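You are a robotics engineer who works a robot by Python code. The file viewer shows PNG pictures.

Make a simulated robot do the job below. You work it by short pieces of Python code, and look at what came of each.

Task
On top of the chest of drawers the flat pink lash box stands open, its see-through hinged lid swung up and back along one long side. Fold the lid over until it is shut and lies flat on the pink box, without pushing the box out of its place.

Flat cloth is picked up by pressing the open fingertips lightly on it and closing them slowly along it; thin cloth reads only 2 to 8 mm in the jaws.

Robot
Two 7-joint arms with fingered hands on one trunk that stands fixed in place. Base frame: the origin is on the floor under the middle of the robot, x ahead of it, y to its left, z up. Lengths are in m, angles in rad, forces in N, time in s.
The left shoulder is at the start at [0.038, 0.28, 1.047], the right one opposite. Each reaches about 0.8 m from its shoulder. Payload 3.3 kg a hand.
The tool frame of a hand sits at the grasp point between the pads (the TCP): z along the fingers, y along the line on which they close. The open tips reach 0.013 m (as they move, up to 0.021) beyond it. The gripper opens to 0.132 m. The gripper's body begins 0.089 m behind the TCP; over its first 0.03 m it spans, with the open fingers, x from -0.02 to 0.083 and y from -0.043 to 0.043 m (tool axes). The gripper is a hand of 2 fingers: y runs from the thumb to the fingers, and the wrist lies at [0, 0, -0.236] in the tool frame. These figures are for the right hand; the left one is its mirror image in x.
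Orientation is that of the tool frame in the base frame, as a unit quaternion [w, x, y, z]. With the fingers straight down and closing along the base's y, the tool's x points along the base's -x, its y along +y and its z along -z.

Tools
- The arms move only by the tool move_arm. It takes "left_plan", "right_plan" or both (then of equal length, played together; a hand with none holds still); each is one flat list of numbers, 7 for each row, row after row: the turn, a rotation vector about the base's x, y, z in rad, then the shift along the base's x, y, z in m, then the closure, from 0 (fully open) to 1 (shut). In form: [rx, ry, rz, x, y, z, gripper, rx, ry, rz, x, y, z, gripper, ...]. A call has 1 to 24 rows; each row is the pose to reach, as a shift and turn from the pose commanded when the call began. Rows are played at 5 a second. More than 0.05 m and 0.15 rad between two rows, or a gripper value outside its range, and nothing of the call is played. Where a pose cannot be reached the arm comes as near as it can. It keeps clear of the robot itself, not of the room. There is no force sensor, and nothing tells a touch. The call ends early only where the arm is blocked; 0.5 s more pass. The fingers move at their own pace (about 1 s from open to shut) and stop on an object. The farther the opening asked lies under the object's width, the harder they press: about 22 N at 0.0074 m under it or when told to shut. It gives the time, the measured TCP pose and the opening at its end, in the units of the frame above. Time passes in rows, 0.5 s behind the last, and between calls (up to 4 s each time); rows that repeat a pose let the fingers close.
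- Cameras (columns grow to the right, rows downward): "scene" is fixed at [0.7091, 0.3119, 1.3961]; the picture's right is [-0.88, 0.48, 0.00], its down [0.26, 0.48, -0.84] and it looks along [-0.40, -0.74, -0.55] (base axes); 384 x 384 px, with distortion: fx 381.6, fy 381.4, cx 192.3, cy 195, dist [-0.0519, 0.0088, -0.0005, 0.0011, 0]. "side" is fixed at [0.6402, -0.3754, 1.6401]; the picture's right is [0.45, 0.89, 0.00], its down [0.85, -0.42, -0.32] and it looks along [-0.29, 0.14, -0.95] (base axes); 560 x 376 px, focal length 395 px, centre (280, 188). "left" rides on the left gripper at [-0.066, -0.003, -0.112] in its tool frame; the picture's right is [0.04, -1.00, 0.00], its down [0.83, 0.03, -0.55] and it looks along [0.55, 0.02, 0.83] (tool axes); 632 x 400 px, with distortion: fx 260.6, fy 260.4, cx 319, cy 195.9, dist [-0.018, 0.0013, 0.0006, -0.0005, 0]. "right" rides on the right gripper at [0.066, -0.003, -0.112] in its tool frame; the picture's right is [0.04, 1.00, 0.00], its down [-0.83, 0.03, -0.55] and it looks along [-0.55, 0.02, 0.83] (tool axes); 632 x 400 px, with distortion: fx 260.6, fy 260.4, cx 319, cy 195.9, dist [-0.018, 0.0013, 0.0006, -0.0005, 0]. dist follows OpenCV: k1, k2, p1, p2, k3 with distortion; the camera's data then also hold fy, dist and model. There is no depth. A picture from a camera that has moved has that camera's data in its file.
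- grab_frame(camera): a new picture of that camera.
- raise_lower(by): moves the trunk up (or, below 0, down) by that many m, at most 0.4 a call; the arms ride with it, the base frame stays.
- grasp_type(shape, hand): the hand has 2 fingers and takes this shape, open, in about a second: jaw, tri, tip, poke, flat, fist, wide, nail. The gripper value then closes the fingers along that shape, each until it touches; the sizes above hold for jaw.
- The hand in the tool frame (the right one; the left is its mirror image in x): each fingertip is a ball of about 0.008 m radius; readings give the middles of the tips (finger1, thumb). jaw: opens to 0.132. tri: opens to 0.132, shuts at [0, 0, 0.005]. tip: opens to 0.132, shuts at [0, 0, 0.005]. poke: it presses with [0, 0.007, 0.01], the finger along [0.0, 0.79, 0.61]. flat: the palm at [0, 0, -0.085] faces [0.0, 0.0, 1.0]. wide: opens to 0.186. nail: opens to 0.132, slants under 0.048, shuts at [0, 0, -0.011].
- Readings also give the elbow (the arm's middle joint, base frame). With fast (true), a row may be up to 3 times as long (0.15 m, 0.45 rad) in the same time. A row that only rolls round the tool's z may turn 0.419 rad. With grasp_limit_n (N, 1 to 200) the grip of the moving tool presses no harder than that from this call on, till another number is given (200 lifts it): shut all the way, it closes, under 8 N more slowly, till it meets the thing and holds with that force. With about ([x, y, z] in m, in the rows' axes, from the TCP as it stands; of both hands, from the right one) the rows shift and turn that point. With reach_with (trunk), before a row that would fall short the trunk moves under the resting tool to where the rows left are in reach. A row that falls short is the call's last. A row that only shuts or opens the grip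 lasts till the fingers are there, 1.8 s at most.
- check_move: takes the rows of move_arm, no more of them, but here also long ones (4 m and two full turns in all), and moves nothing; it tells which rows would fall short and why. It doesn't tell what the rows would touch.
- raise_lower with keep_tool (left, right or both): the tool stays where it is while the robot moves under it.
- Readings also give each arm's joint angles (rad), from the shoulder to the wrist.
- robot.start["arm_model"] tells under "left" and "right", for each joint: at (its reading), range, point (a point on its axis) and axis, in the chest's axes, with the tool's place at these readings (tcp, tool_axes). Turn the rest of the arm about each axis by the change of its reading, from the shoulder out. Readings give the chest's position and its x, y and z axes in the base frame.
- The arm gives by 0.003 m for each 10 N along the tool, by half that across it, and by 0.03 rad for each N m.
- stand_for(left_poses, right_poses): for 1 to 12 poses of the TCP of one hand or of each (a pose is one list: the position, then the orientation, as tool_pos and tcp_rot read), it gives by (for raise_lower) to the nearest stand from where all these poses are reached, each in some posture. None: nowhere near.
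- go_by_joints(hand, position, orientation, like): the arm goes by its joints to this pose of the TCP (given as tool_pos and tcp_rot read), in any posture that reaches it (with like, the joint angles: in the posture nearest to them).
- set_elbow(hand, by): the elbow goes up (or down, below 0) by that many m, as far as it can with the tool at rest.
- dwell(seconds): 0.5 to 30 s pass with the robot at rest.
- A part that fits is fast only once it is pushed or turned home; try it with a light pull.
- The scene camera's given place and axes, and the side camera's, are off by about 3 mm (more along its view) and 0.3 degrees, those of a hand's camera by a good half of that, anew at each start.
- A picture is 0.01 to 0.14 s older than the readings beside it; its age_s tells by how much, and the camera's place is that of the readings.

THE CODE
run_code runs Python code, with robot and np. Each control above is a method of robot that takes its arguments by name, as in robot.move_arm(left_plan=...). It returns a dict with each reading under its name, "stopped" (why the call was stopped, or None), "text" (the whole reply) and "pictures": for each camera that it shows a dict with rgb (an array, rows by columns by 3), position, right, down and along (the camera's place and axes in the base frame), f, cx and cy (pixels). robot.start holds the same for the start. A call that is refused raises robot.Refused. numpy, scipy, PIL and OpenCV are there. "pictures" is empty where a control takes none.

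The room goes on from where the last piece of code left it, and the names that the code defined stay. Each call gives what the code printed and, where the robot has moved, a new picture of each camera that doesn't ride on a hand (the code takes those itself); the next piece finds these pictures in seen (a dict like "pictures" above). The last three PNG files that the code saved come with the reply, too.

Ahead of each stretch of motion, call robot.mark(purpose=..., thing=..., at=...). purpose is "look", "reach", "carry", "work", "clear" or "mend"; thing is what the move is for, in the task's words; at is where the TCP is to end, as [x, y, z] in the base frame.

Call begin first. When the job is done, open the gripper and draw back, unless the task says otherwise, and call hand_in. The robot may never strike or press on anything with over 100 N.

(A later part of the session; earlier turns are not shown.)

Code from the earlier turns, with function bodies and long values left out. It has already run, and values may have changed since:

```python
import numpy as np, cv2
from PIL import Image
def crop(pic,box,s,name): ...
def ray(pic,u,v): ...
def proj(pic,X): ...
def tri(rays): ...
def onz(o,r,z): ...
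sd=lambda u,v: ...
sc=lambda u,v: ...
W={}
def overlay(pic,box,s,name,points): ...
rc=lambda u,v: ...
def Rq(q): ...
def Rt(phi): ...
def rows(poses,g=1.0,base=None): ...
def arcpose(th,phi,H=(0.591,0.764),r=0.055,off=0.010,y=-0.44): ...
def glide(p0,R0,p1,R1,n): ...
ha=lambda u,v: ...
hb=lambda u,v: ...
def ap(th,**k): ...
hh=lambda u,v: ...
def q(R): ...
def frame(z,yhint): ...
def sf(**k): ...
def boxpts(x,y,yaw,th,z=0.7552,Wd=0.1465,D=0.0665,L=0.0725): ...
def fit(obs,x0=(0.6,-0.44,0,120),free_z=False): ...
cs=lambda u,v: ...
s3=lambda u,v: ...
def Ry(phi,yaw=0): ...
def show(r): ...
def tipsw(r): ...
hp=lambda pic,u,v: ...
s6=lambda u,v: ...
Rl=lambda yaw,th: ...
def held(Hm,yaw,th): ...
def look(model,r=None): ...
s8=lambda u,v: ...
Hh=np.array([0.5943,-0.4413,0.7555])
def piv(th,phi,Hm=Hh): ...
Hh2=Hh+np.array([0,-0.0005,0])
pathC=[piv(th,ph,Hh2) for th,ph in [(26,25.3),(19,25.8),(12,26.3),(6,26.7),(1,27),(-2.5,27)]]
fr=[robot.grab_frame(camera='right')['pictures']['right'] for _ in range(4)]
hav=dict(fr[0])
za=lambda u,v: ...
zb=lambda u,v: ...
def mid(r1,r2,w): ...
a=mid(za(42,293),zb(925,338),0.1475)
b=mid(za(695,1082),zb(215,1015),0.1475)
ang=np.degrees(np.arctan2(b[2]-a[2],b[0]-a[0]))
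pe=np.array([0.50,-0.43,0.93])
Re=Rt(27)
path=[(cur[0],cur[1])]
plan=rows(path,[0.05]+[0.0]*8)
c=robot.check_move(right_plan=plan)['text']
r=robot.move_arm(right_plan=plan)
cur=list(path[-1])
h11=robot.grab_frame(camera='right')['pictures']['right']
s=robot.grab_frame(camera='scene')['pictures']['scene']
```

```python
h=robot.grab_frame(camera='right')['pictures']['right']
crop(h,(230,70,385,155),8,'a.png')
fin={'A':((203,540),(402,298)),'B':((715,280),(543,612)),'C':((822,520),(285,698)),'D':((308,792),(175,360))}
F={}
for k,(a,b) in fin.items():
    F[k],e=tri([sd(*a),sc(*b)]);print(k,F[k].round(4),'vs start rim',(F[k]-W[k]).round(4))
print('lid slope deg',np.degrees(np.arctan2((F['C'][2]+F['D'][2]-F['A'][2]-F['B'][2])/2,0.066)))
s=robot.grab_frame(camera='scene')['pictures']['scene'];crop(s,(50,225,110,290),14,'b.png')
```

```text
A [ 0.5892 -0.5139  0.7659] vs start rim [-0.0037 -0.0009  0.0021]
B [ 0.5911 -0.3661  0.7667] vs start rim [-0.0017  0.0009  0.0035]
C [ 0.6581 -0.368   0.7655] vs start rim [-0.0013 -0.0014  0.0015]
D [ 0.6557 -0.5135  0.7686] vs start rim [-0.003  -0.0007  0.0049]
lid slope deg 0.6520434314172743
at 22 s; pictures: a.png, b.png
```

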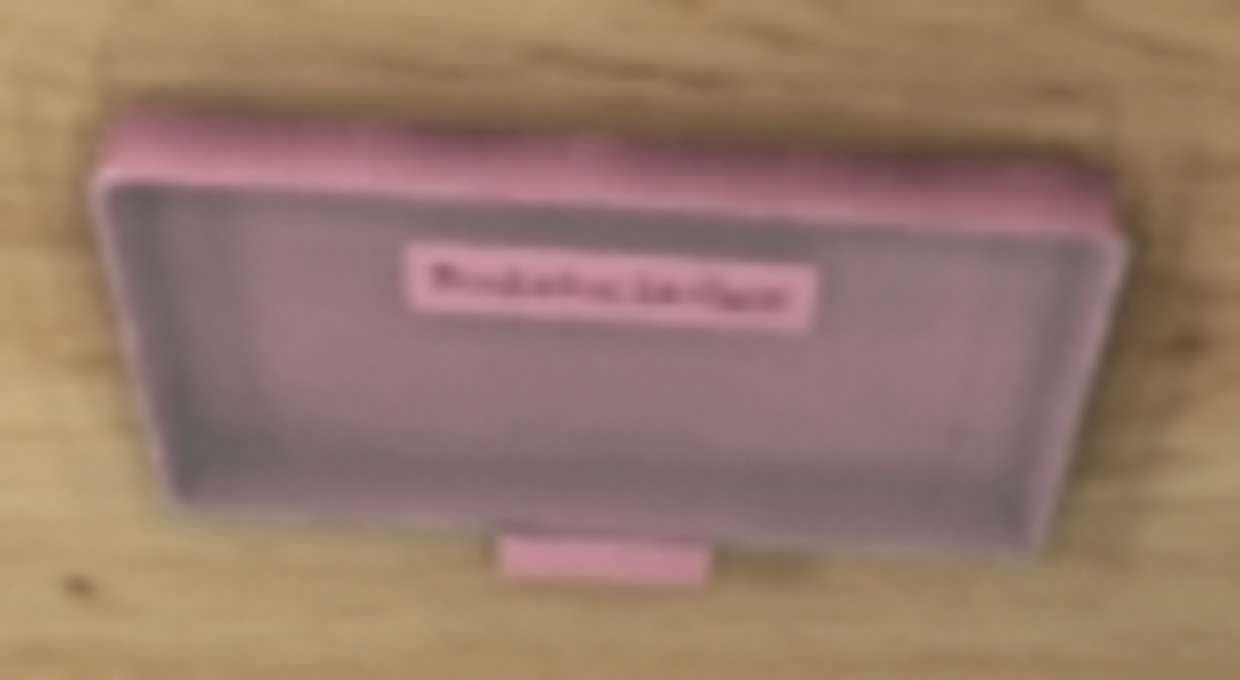

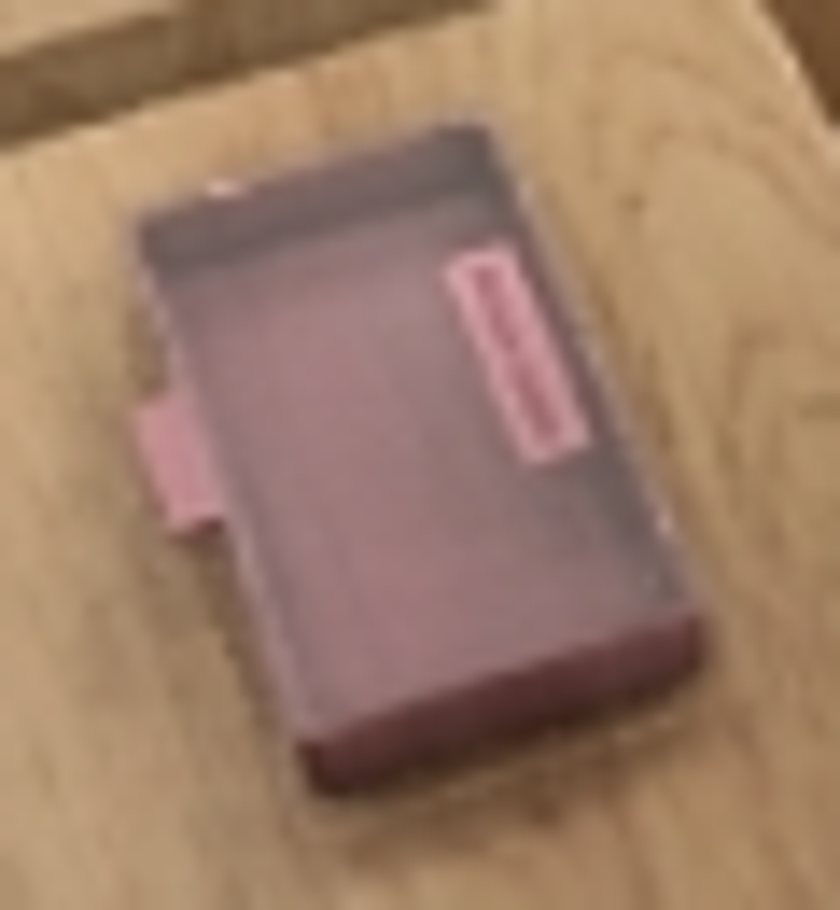

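Request:
hand_in()

```text
Handed in.
```

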